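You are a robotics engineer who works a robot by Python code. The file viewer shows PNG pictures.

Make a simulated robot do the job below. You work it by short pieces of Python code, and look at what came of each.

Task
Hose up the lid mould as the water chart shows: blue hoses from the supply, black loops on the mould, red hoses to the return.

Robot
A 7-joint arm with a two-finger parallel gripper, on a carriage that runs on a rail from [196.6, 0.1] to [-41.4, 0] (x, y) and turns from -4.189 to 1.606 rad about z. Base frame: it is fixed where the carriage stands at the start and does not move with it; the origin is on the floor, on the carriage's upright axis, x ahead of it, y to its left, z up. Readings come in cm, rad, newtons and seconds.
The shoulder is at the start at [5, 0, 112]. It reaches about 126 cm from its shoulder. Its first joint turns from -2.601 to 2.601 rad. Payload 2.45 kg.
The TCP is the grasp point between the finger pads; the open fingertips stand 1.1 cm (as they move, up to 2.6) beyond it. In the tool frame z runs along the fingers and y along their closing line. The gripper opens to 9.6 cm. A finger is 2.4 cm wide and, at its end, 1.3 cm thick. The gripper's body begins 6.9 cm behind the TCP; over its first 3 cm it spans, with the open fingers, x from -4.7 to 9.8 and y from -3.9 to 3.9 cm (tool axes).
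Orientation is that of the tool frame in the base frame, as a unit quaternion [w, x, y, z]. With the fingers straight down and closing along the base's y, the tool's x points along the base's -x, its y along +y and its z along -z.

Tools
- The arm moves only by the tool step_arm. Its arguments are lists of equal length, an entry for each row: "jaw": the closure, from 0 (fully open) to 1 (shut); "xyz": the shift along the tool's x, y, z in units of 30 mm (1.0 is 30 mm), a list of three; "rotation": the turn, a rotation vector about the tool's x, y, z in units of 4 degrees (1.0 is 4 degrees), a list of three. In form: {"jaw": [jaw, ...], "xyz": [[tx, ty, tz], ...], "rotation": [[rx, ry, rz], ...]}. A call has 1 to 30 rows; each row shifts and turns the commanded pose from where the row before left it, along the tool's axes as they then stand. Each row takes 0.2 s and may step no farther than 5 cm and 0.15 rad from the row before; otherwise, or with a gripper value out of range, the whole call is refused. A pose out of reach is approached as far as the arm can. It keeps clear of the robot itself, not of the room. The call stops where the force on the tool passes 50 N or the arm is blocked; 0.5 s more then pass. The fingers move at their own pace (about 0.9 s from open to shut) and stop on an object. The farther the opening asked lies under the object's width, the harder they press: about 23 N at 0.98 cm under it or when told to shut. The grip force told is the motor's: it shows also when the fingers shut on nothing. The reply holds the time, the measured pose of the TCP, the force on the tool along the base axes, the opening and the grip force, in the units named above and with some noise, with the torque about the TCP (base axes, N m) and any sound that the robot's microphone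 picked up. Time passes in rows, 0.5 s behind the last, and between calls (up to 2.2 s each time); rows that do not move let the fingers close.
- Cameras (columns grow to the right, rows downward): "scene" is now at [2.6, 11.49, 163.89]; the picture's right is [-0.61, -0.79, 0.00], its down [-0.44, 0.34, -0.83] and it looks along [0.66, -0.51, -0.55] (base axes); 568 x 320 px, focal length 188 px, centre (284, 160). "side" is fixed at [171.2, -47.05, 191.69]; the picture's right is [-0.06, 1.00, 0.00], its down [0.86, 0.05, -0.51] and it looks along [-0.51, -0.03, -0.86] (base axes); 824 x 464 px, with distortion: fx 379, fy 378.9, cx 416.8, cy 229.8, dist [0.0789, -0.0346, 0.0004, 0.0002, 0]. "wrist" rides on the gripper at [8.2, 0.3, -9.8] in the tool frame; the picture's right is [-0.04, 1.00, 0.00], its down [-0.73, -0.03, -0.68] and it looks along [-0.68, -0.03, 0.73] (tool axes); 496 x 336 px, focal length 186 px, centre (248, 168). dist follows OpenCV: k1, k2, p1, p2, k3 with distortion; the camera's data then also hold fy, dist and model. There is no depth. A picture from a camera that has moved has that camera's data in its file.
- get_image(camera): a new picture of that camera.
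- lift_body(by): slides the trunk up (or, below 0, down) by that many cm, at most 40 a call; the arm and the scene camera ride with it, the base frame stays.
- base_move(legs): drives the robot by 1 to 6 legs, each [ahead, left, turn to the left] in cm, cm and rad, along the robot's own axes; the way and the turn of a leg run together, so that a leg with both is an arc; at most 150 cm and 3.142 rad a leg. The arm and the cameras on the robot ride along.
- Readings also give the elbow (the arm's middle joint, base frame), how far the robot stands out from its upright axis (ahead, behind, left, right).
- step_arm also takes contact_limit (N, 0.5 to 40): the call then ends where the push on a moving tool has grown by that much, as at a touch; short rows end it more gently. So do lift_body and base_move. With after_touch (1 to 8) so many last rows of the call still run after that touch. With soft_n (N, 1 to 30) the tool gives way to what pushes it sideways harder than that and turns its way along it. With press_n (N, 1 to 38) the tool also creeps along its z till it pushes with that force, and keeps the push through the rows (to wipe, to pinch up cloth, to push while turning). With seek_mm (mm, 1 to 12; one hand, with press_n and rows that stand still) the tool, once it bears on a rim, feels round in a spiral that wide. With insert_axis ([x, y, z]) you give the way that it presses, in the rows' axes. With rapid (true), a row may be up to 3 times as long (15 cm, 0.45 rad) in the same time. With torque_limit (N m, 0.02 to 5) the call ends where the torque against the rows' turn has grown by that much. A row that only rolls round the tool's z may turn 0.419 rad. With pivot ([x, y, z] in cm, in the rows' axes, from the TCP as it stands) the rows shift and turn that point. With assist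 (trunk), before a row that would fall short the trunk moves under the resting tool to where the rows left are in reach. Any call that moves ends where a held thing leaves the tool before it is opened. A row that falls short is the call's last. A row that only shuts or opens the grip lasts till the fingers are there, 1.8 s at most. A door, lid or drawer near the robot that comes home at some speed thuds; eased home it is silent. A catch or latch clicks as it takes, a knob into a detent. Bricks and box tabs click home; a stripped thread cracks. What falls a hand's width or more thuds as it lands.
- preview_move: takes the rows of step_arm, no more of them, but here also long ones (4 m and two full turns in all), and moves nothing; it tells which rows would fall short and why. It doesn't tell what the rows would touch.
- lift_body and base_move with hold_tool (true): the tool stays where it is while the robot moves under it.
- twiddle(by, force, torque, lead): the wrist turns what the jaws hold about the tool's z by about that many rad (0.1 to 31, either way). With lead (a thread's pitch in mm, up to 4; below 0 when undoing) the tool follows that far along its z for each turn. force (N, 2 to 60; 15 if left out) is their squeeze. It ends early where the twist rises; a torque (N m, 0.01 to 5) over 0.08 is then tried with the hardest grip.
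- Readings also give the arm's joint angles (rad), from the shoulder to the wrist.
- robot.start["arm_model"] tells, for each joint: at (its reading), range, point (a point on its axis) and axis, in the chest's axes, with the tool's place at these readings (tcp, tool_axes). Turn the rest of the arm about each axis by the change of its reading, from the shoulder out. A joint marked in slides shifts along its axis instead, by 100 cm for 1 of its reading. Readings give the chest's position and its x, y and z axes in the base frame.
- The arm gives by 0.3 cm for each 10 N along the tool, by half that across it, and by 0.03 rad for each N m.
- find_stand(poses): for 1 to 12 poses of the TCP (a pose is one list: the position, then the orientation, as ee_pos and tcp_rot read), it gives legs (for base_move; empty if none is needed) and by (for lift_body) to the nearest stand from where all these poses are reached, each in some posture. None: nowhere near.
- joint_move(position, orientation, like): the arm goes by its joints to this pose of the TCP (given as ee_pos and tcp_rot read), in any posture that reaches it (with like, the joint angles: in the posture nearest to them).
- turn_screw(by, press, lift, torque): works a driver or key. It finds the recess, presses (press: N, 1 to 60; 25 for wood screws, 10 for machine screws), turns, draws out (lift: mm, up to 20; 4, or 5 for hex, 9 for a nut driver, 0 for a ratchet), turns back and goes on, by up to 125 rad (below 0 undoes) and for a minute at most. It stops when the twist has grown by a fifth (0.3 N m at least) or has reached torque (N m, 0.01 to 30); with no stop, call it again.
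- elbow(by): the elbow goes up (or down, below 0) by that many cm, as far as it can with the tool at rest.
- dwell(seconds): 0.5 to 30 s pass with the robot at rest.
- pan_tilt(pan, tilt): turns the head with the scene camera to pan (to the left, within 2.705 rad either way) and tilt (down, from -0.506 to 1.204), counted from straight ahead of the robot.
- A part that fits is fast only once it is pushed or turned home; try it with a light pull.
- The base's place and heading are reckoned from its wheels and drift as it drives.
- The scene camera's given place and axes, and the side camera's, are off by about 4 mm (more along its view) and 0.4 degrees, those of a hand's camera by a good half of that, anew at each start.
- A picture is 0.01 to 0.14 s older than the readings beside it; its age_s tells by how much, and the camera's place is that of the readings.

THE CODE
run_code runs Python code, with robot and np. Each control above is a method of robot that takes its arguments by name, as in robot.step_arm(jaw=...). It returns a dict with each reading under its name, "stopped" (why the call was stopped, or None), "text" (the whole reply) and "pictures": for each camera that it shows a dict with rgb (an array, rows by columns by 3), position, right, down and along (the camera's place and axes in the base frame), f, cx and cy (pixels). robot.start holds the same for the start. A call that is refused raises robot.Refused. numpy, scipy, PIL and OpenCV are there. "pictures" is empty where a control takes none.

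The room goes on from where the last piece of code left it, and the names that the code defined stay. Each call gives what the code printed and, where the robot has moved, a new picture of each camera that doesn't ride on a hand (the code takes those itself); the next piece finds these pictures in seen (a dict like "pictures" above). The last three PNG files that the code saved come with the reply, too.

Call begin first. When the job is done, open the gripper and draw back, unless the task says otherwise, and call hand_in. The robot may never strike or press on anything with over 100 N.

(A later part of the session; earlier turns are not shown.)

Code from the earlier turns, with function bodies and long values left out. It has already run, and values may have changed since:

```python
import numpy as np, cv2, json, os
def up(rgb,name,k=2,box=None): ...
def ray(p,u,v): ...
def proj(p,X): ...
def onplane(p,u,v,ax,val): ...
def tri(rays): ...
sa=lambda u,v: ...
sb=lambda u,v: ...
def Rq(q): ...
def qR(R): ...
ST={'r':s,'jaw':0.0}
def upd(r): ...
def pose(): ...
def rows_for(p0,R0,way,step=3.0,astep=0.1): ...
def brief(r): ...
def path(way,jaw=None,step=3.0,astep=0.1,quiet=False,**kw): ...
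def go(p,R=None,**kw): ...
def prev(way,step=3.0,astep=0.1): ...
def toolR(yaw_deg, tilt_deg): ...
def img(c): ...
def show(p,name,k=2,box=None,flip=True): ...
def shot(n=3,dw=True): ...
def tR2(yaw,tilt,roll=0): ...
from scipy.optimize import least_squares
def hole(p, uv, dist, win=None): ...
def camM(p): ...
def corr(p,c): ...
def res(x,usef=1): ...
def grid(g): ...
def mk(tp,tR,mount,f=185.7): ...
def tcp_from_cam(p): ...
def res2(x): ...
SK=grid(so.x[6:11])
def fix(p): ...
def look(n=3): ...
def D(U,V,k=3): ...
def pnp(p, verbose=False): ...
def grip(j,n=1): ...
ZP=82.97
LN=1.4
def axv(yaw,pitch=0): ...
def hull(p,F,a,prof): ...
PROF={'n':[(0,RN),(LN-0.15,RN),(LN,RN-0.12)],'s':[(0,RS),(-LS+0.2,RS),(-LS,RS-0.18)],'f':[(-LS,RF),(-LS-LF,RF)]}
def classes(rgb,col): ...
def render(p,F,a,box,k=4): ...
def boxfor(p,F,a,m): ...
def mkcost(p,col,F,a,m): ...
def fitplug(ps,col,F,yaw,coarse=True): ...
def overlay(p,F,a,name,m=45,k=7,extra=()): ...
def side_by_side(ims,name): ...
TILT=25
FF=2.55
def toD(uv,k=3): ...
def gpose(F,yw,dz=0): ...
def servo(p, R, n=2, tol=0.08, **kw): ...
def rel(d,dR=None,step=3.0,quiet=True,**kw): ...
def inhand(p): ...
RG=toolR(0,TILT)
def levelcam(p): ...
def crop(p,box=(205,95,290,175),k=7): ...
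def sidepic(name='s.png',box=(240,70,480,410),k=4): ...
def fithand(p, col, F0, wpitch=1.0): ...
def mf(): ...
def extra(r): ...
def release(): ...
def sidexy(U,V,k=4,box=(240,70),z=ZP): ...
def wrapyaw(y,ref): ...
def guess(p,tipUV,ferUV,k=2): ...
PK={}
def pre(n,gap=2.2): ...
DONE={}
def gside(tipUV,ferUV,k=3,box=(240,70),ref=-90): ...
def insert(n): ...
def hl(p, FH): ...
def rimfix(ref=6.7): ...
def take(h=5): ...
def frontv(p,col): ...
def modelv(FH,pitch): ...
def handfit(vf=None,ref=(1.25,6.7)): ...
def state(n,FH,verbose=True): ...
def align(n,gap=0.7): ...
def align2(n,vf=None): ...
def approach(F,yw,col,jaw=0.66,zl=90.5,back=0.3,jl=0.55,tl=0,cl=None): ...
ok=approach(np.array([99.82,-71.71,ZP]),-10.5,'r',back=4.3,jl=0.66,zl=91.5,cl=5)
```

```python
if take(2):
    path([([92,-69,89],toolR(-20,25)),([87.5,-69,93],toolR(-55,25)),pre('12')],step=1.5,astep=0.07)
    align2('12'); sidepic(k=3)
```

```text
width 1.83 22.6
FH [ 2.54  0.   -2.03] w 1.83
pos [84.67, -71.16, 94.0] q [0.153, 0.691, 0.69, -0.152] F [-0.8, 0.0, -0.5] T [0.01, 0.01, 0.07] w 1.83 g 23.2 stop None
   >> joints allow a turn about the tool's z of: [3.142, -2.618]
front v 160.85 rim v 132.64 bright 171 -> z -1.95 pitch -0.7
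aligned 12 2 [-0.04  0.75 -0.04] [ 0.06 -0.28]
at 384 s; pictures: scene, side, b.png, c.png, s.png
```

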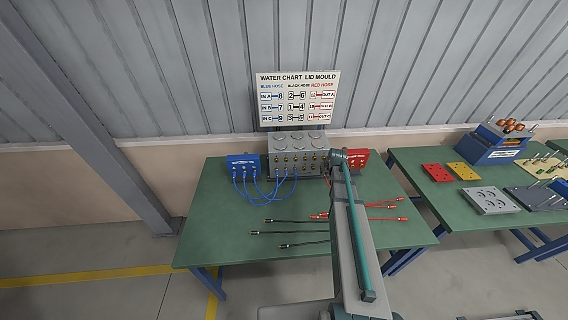

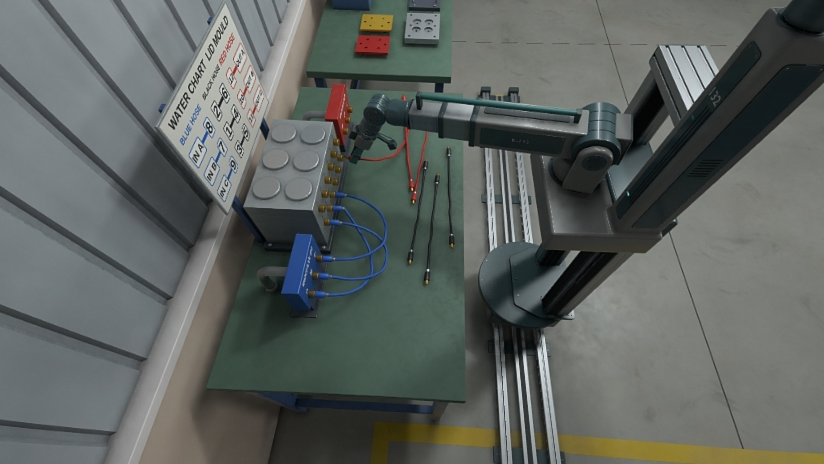

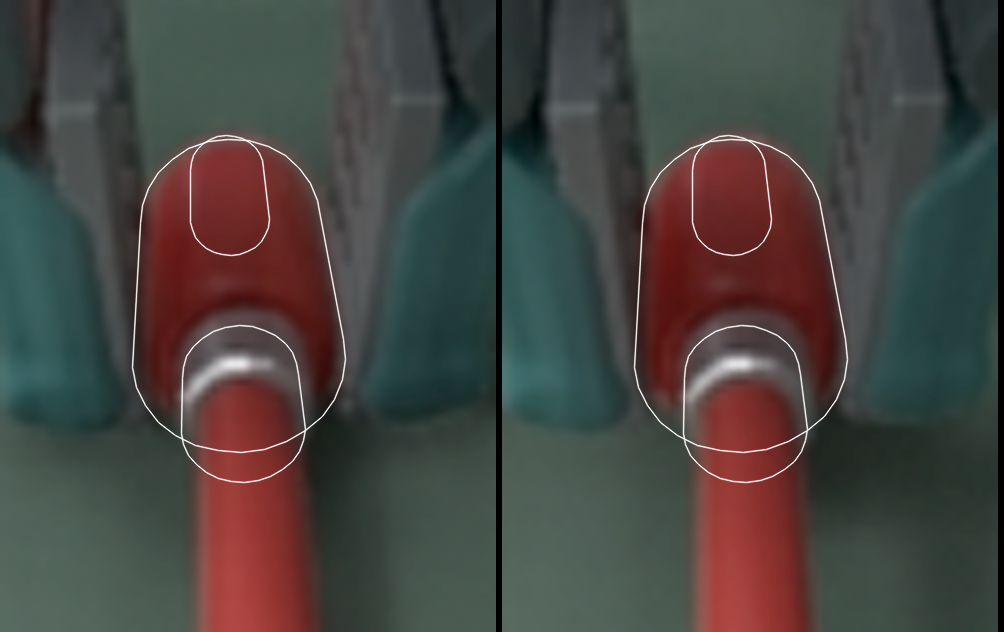

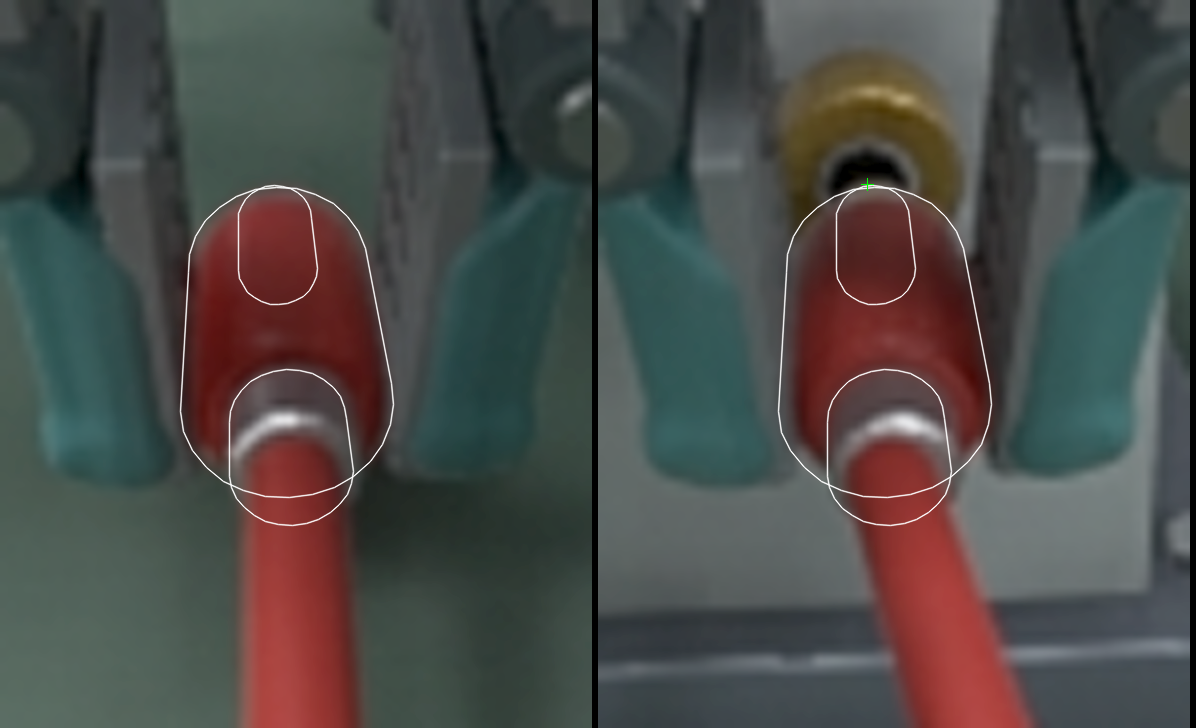

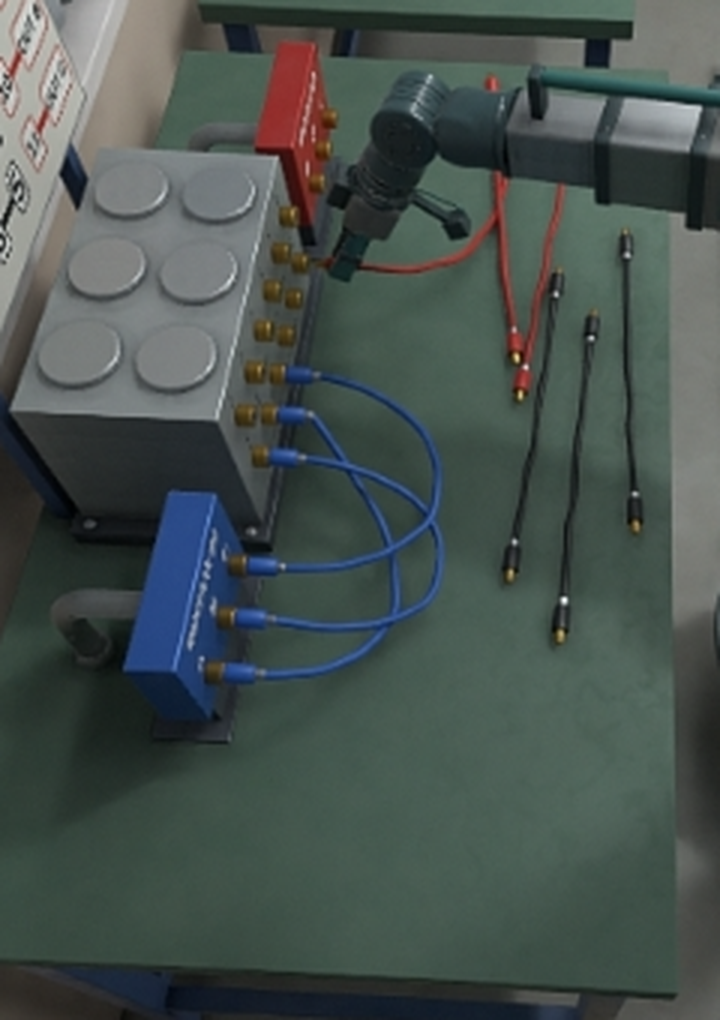

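```python
ok=insert('12'); print(ok)
if ok:
    release()
    path([([90,-60,104],toolR(-50,10)),([97,-56,100],toolR(-170,0))],jaw=0.3,quiet=True)
    Z=look(); show(Z,'a.png',2.5); sidepic(k=3)
```

```text
entered [ 0.01 -0.65  0.04] [ 0.86  3.99 -2.31]
  push [ 0.27  7.99 -3.13] 
  push [ 0.91 12.58 -0.76] 
  push [ 0.79 12.91 -1.52] 
  push [ 0.77 15.54 -1.25] 
  push [ 1.33 11.51 -2.27] heard: snap
snap True depth [ 0.02 -1.32  0.05]
pull [ 1.87 -7.79 -1.85] depth [ 0.03 -1.33  0.06]
True
at 411 s; pictures: scene, side, d.png, a.png, s.png
```

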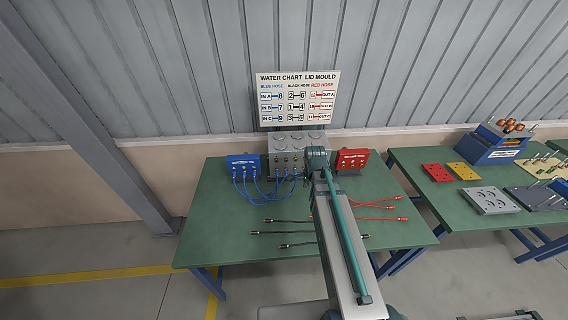

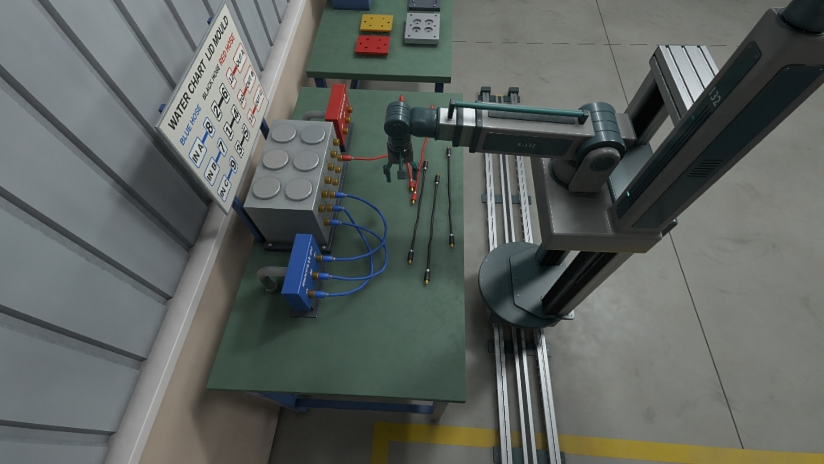

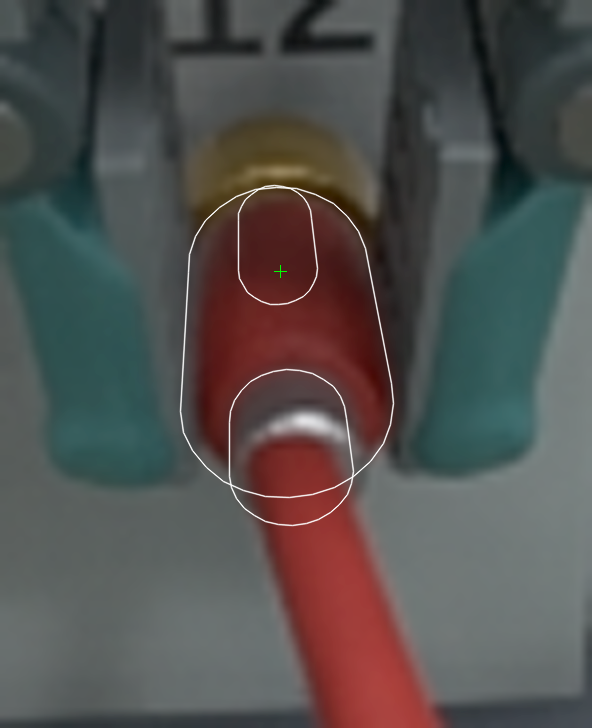

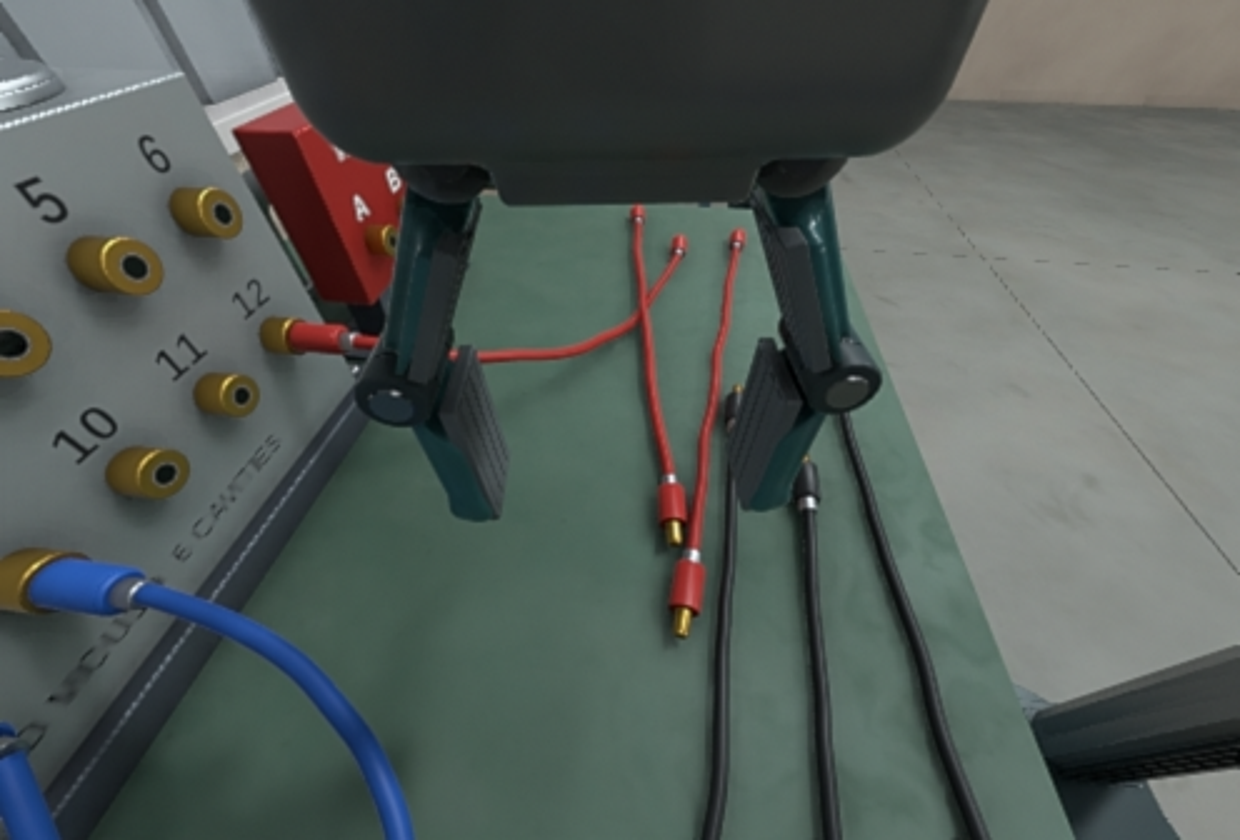

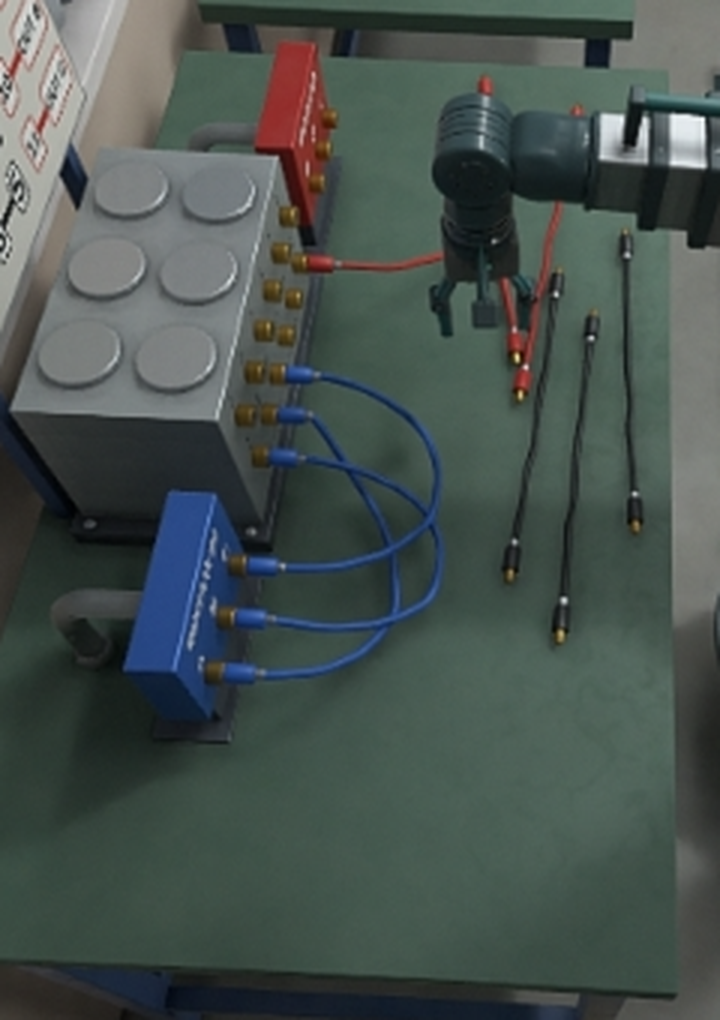

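```python
kk=onplane(Z,*D(719,700,2.5),2,82.42); k2=onplane(Z,*D(825,700,2.5),2,82.42); print(kk,k2,onplane(Z,*D(727,590,2.5),2,82.42))
F3,yw3=guess(Z,(682,638),(693,555),2.5); F3,yw3=fitplug([Z],'r',F3,yw3,False); print(F3,yw3)
F1,yw1=guess(Z,(675,546),(670,479),2.5); F1,yw1=fitplug([Z],'r',F1,yw1,False); print(F1,yw1)
x0=99.3; y0=kk[1]-0.4-0.5-2.95
path([([x0,y0,98],toolR(-90,0)),([x0,y0,94],toolR(0,0)),([x0,y0,88],toolR(0,0))],jaw=0.66,quiet=True)
L=look(); show(L,'a.png',2)
r=rel(np.array([x0,y0,84.82])-L['tp'],step=0.5,contact_limit=3,quiet=False)
if not r['stopped']:
    rel([0,2.4,0],step=0.3,contact_limit=4,quiet=False)
    rel([0,-0.4,0],step=0.4)
rel([0,0,5],step=1.5)
go([94,-53,92],toolR(0,0),jaw=0.3)
L=look(); show(L,'b.png',2); sidepic(k=3)
```

```text
[ 98.71 -50.57  82.42] [ 98.01 -45.21  82.42] [ 92.88 -50.01  82.42]
[ 94.54 -52.53  82.97] -6.743827788452634
[ 89.16 -53.31  82.97] 8.402868440778118
pos [99.33, -54.71, 84.9] q [0.002, 0.0, 1.0, 0.001] F [-0.2, -0.1, 0.6] T [0.0, 0.02, 0.01] w 3.33 g 0.1 stop None
   >> joints allow a turn about the tool's z of: [4.538, -1.396]
pos [99.26, -52.23, 84.76] q [0.002, 0.0, 1.0, 0.0] F [-0.1, 0.5, -0.8] T [-0.01, 0.01, 0.01] w 3.28 g 0.0 stop None
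   >> joints allow a turn about the tool's z of: [4.538, -1.396]
pos [94.2, -53.05, 92.03] q [0.002, 0.0, 1.0, 0.001] F [0.3, -0.2, 0.3] T [0.02, -0.02, -0.01] w 6.73 g 0.0 stop None
   >> joints allow a turn about the tool's z of: [4.538, -1.222]
at 427 s; pictures: scene, side, a.png, b.png, s.png
```

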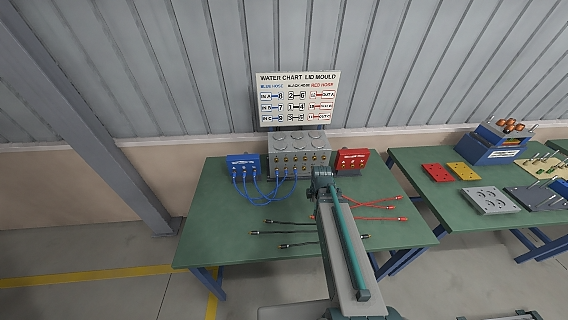

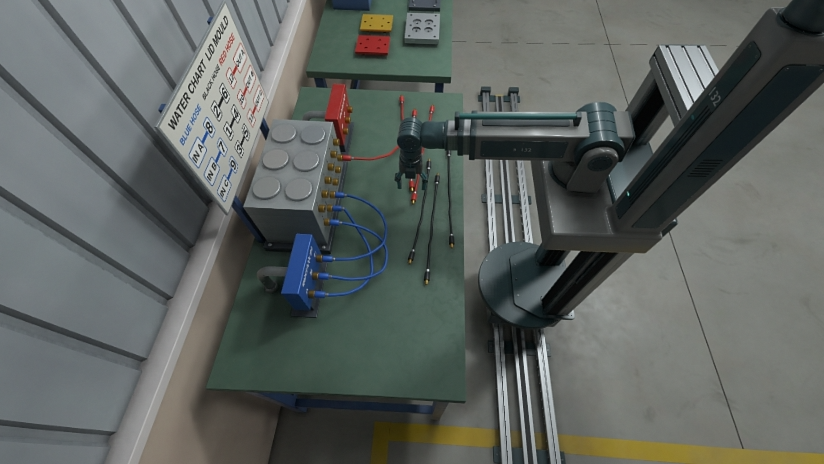

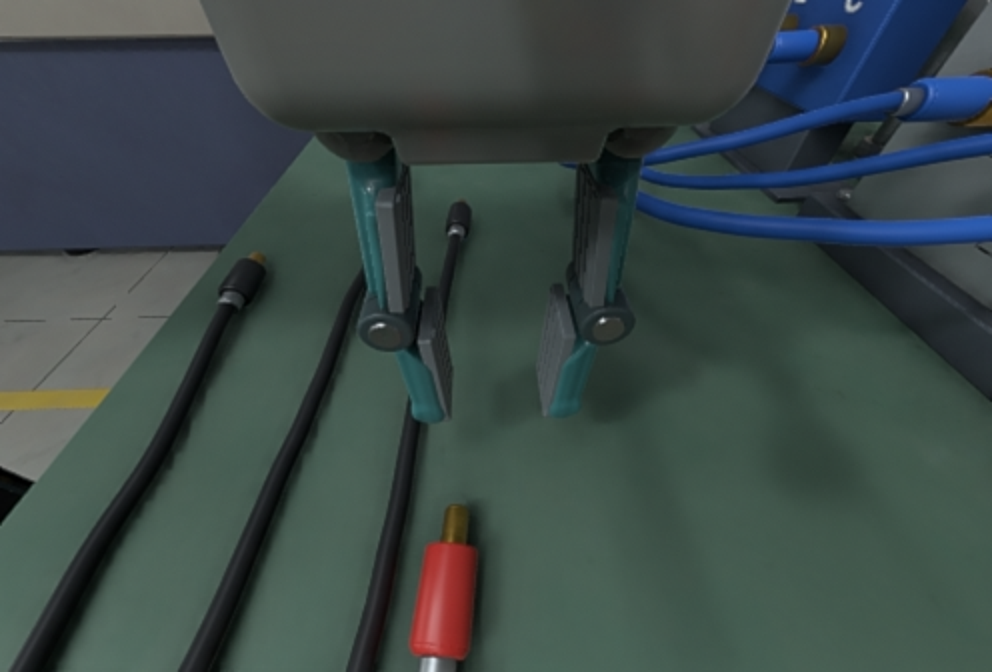

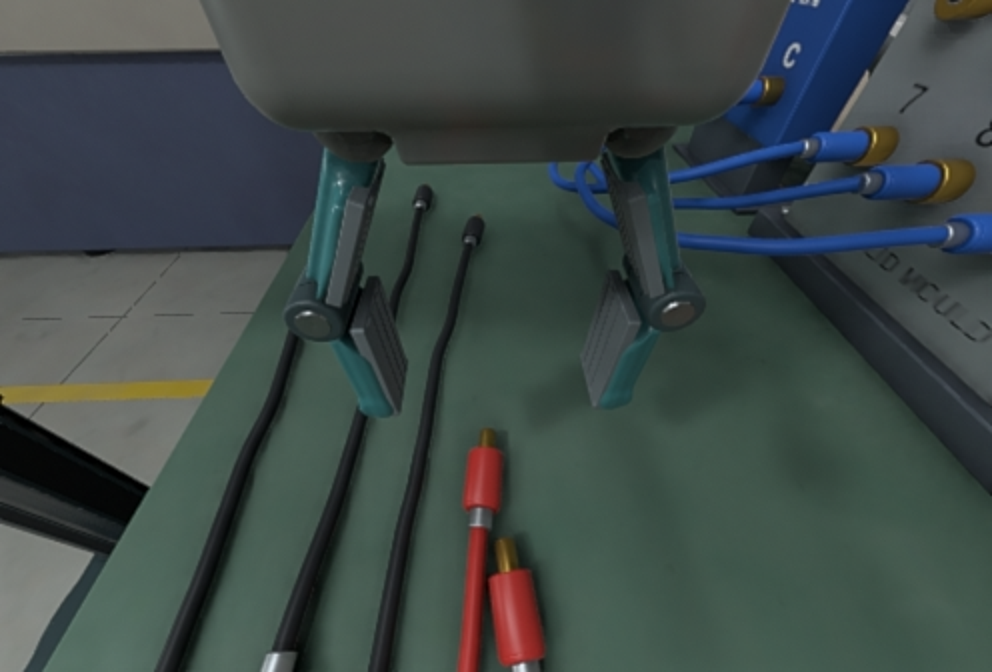

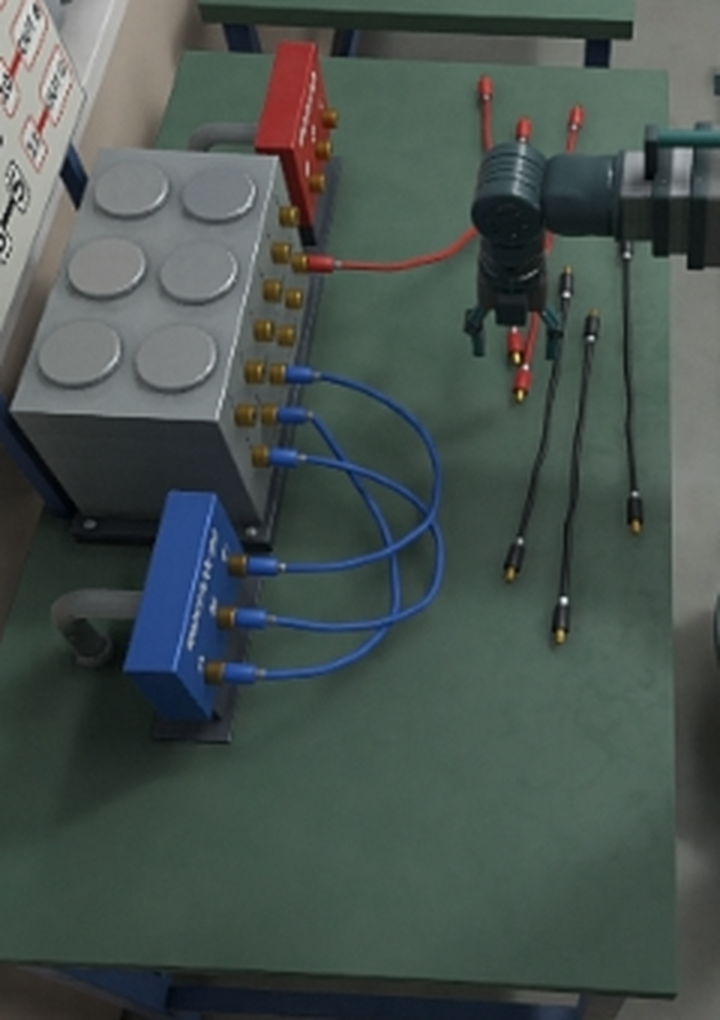

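```python
ok=approach(F3,yw3,'r',jaw=0.73); print(ok)
if ok and take(6):
    path([([91,-57,95],toolR(-20,25)),([90,-66,96],toolR(-65,25)),(pre('11')[0]+[0,0,1],pre('11')[1]),pre('11')],step=2,astep=0.08)
    align2('11'); sidepic(k=3)
```

```text
L1 [ 94.71 -52.58  82.97] -5.586309485653825
L2 [ 94.65 -52.54  82.97] -5.529010459684035
both [ 94.68 -52.56  82.97] -6.264461591965338
at grasp [ 92.19 -52.35  85.12] FH [ 2.5   0.06 -2.15] FH3 [ 2.69  0.03 -2.15] -5.199269198608051 force [0.3, 0.4, -0.2] None
True
width 1.78 23.2
FH [ 2.5   0.   -2.13] w 1.78
pos [89.89, -71.31, 94.22] q [0.152, 0.691, 0.69, -0.153] F [-0.7, -0.5, 0.4] T [0.0, -0.01, 0.02] w 1.78 g 23.4 stop None
   >> joints allow a turn about the tool's z of: [3.142, -2.793]
front v 158.83 rim v 130.22 bright 171 -> z -2.11 pitch -0.6
aligned 11 2 [-0.03  0.69  0.06] [0.05 0.11]
at 447 s; pictures: scene, side, b.png, c.png, s.png
```

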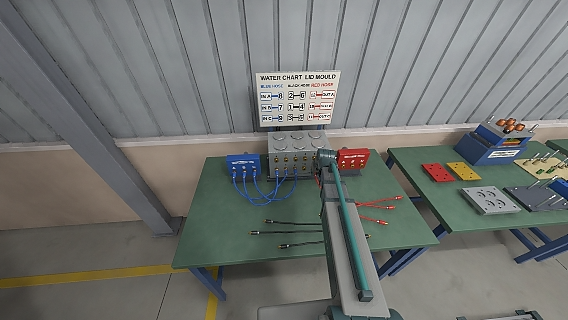

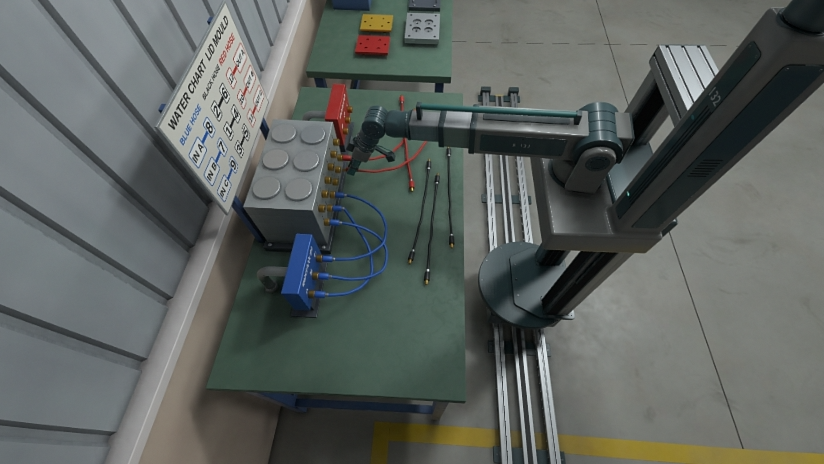

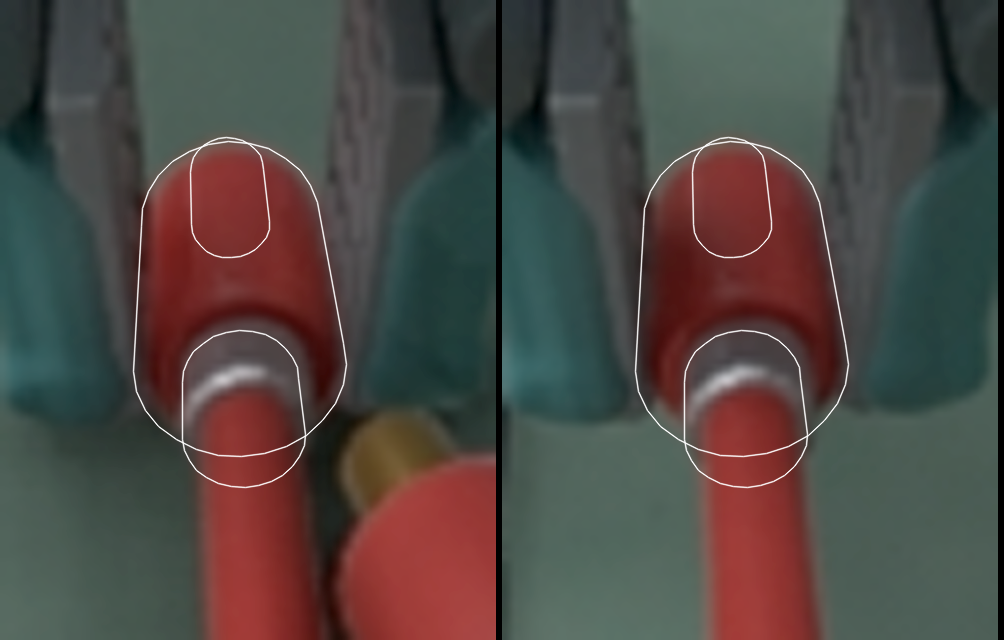

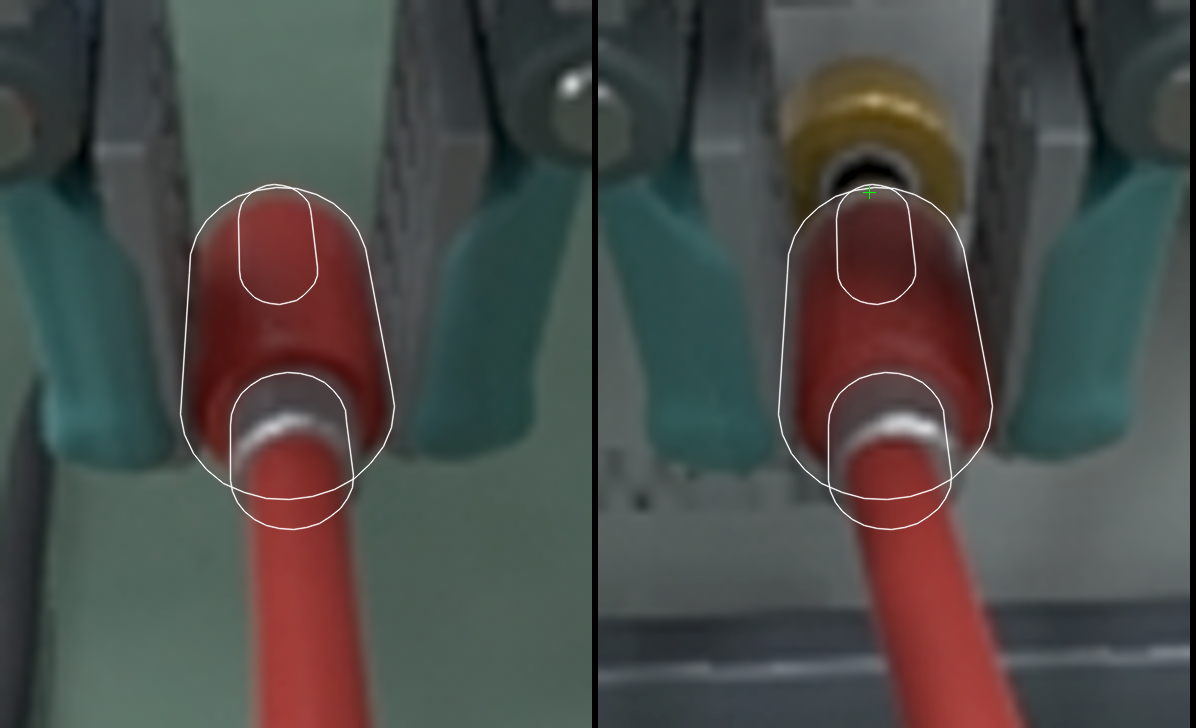

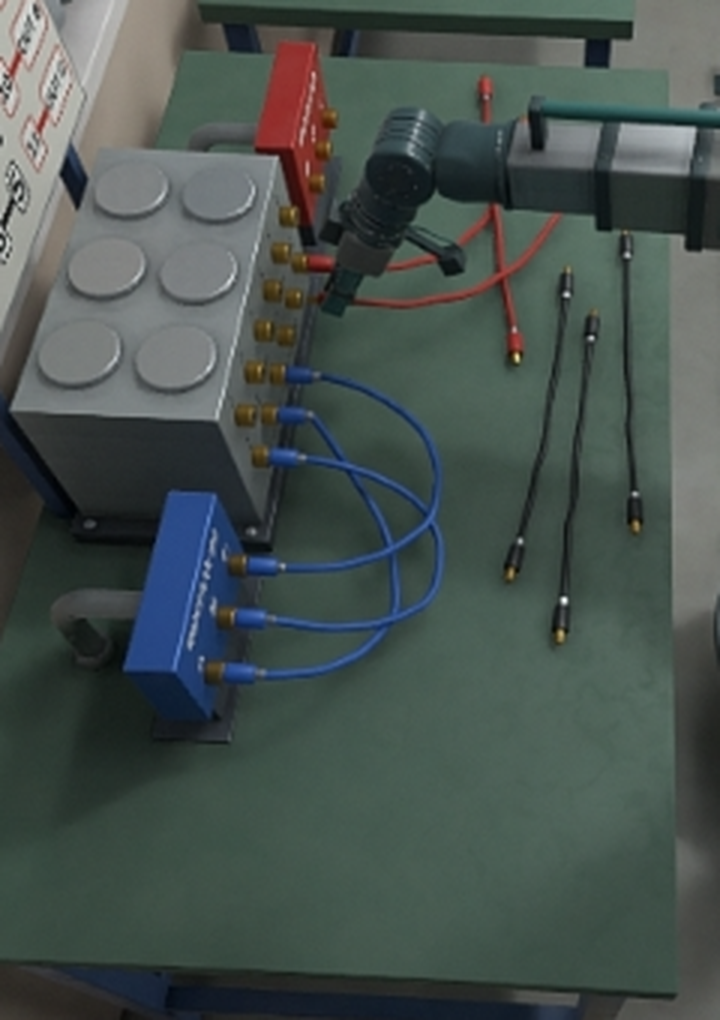

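```python
ok=insert('11'); print(ok)
if ok:
    release(); sidepic(k=3)
    path([([90,-60,102],toolR(-45,10)),([89,-54,96],toolR(8,0))],jaw=0.55,quiet=True)
    ok=approach(F1,yw1,'r'); print(ok)
```

```text
entered [ 0.   -0.58  0.06] [ 1.33  3.82 -0.88]
  push [ 1.05  7.09 -1.4 ] 
  push [ 1.26 11.47 -1.49] 
  push [ 1.26 12.65 -1.16] 
  push [ 1.47 15.33 -1.7 ] 
  push [ 2.26 11.91 -1.96] heard: snap
snap True depth [ 0.01 -1.24  0.06]
pull [ 2.68 -7.65 -2.42] depth [ 0.01 -1.24  0.06]
True
L1 [ 89.24 -53.48  82.97] 6.530226588468047
L2 [ 89.31 -53.53  82.97] 7.306912032510466
both [ 89.26 -53.5   82.97] 7.407160367149963
at grasp [ 86.74 -53.93  85.02] FH [ 2.56  0.08 -2.04] FH3 [ 2.41  0.15 -2.04] 7.279781350090304 force [0.5, -0.5, -0.9] None
True
at 477 s; pictures: scene, side, d.png, s.png, a.png
```

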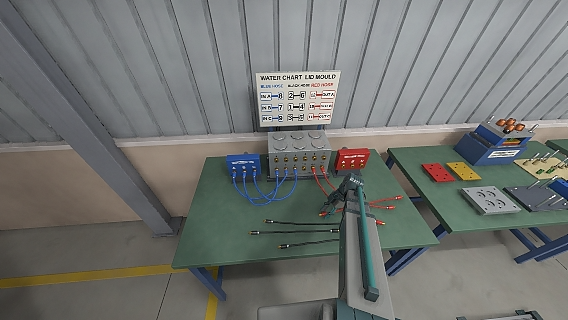

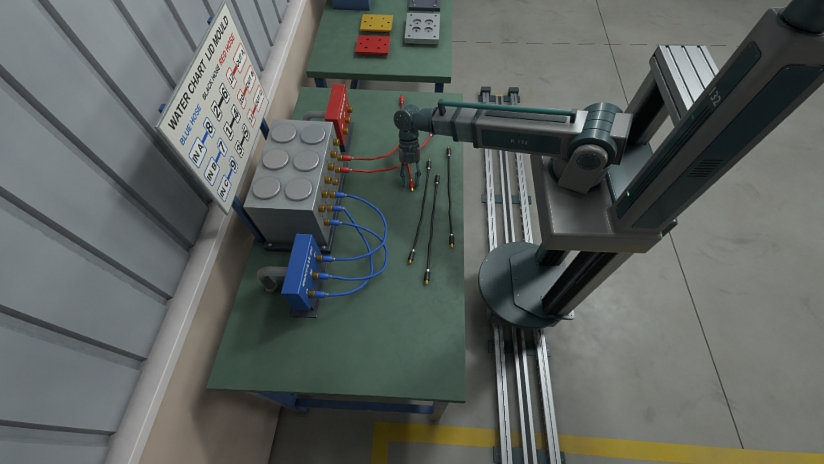

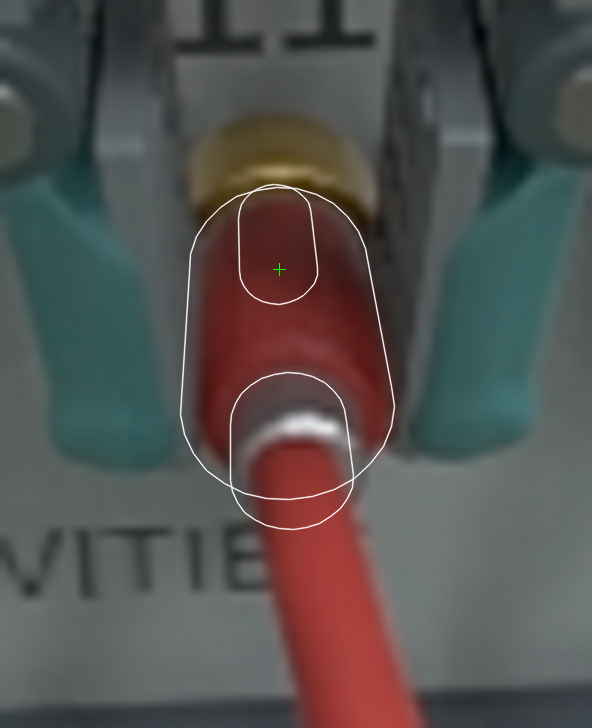

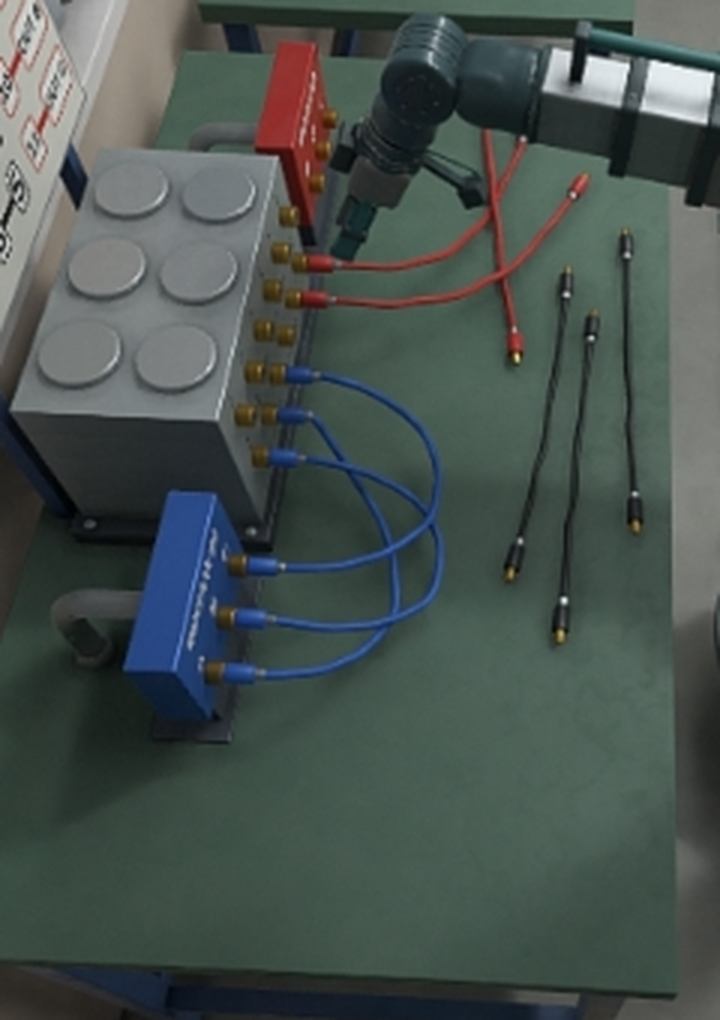

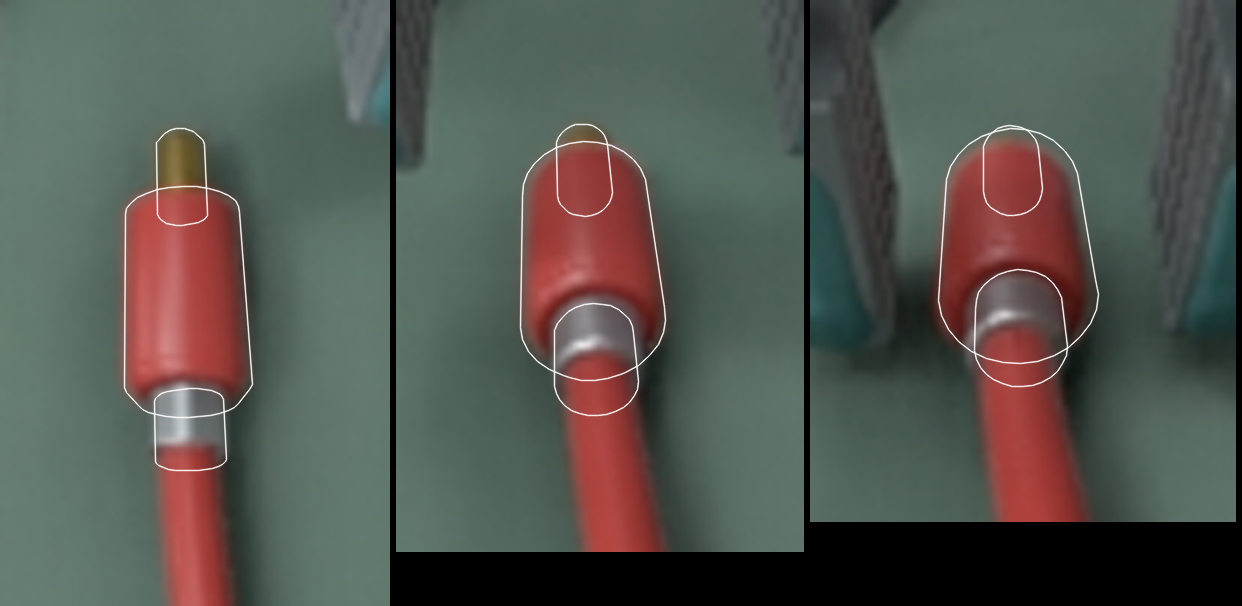

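```python
if take(3):
    path([([94,-55,91],toolR(-10,25)),([95,-63,96],toolR(-55,25)),(pre('10')[0]+[0,0,1.5],pre('10')[1]),pre('10')],step=2,astep=0.08)
    align2('10'); sidepic(k=3)
```

```text
width 1.78 23.3
FH [ 2.56  0.   -2.08] w 1.78
pos [95.05, -71.07, 94.1] q [0.153, 0.691, 0.69, -0.151] F [-0.9, 0.5, -1.3] T [-0.05, -0.01, 0.02] w 1.78 g 22.5 stop None
   >> joints allow a turn about the tool's z of: [2.967, -2.967]
front v 158.55 rim v 129.92 bright 173 -> z -2.16 pitch -0.5
aligned 10 1 [-0.05  0.77 -0.05] [-0.03 -0.21]
at 487 s; pictures: scene, side, b.png, c.png, s.png
```

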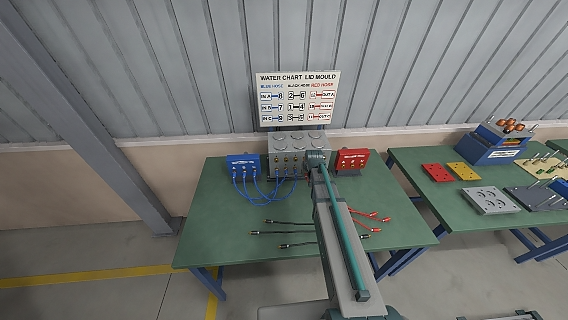

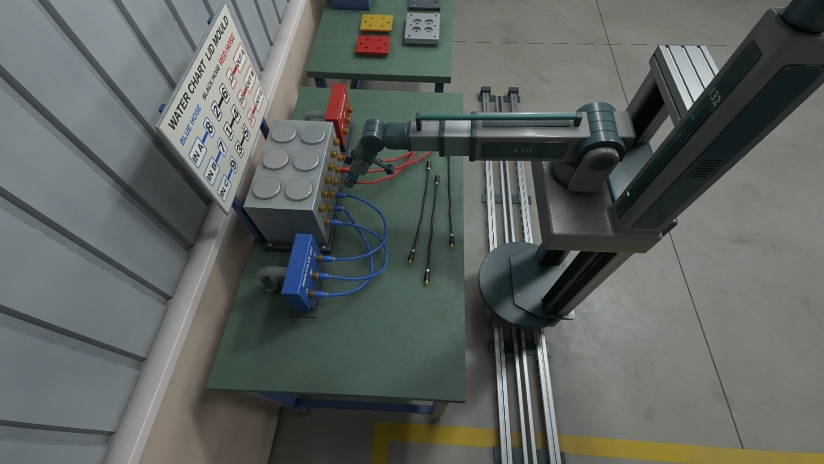

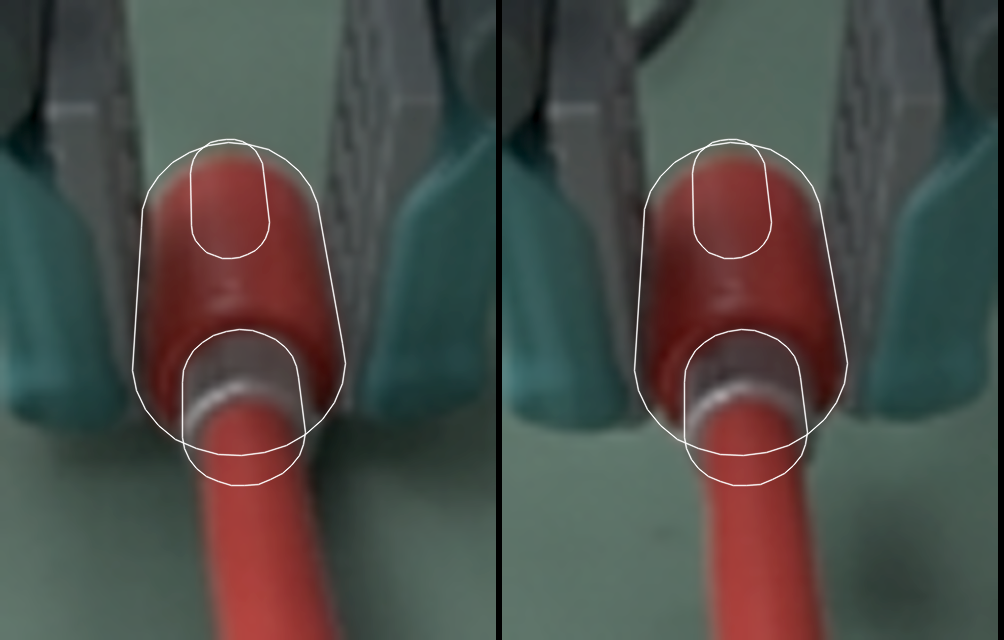

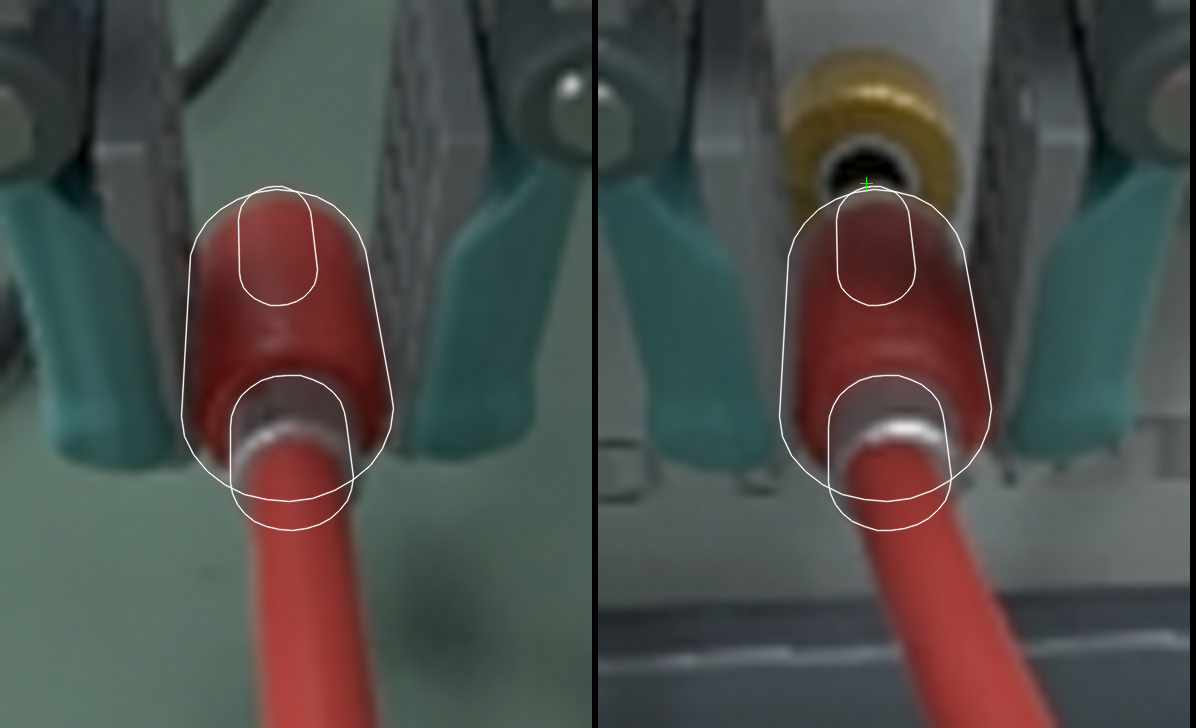

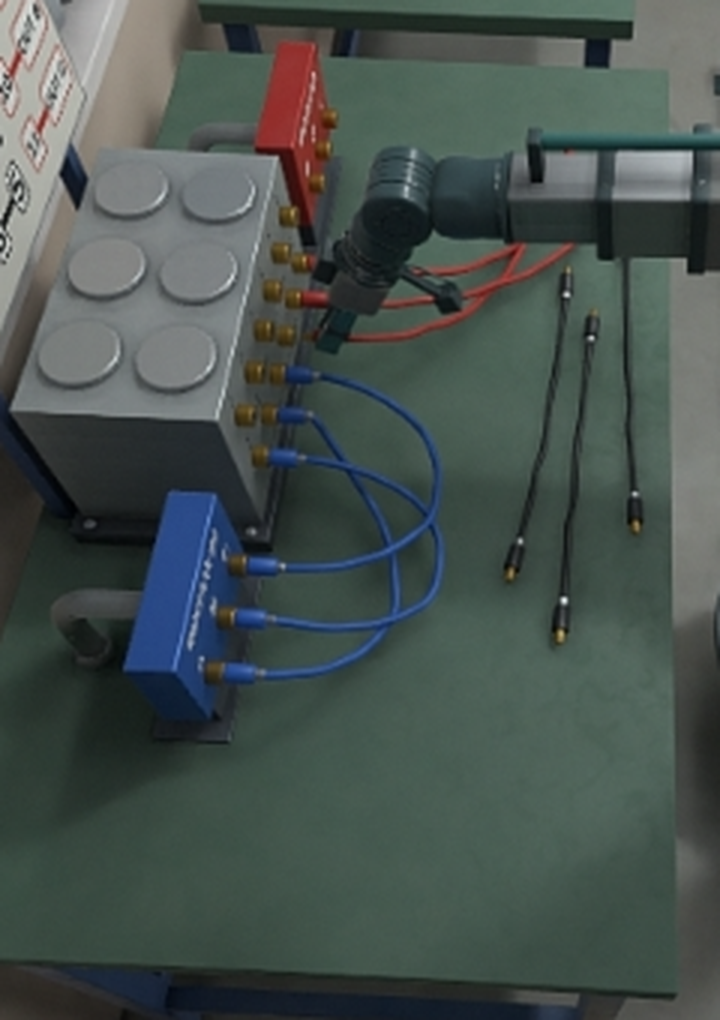

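```python
ok=insert('10'); print(ok)
if ok:
    release(); 
    path([([100,-62,106],toolR(-90,10)),([125,-58,104],toolR(-60,5))],jaw=0.55,quiet=True)
    sidepic(k=4)
print(DONE)
```

```text
entered [ 0.01 -0.69  0.01] [ 0.09  3.35 -0.89]
  push [ 0.89  6.58 -0.84] 
  push [-0.43 10.71 -0.97] 
  push [-0.91 16.05 -2.01] 
  push [-0.85 12.19 -1.9 ] mean force: [-0.85, 12.19, -1.9] | heard: snap
snap True depth [ 0.01 -1.32  0.  ]
pull [-0.51 -8.62 -1.84] depth [ 0.01 -1.34  0.02]
True
{'IA': 'b', '8': 'b', '7': 'b', '9': 'b', 'IB': 'b', 'IC': 'b', '12': 'r', '11': 'r', '10': 'r'}
at 508 s; pictures: scene, side, d.png, s.png
```

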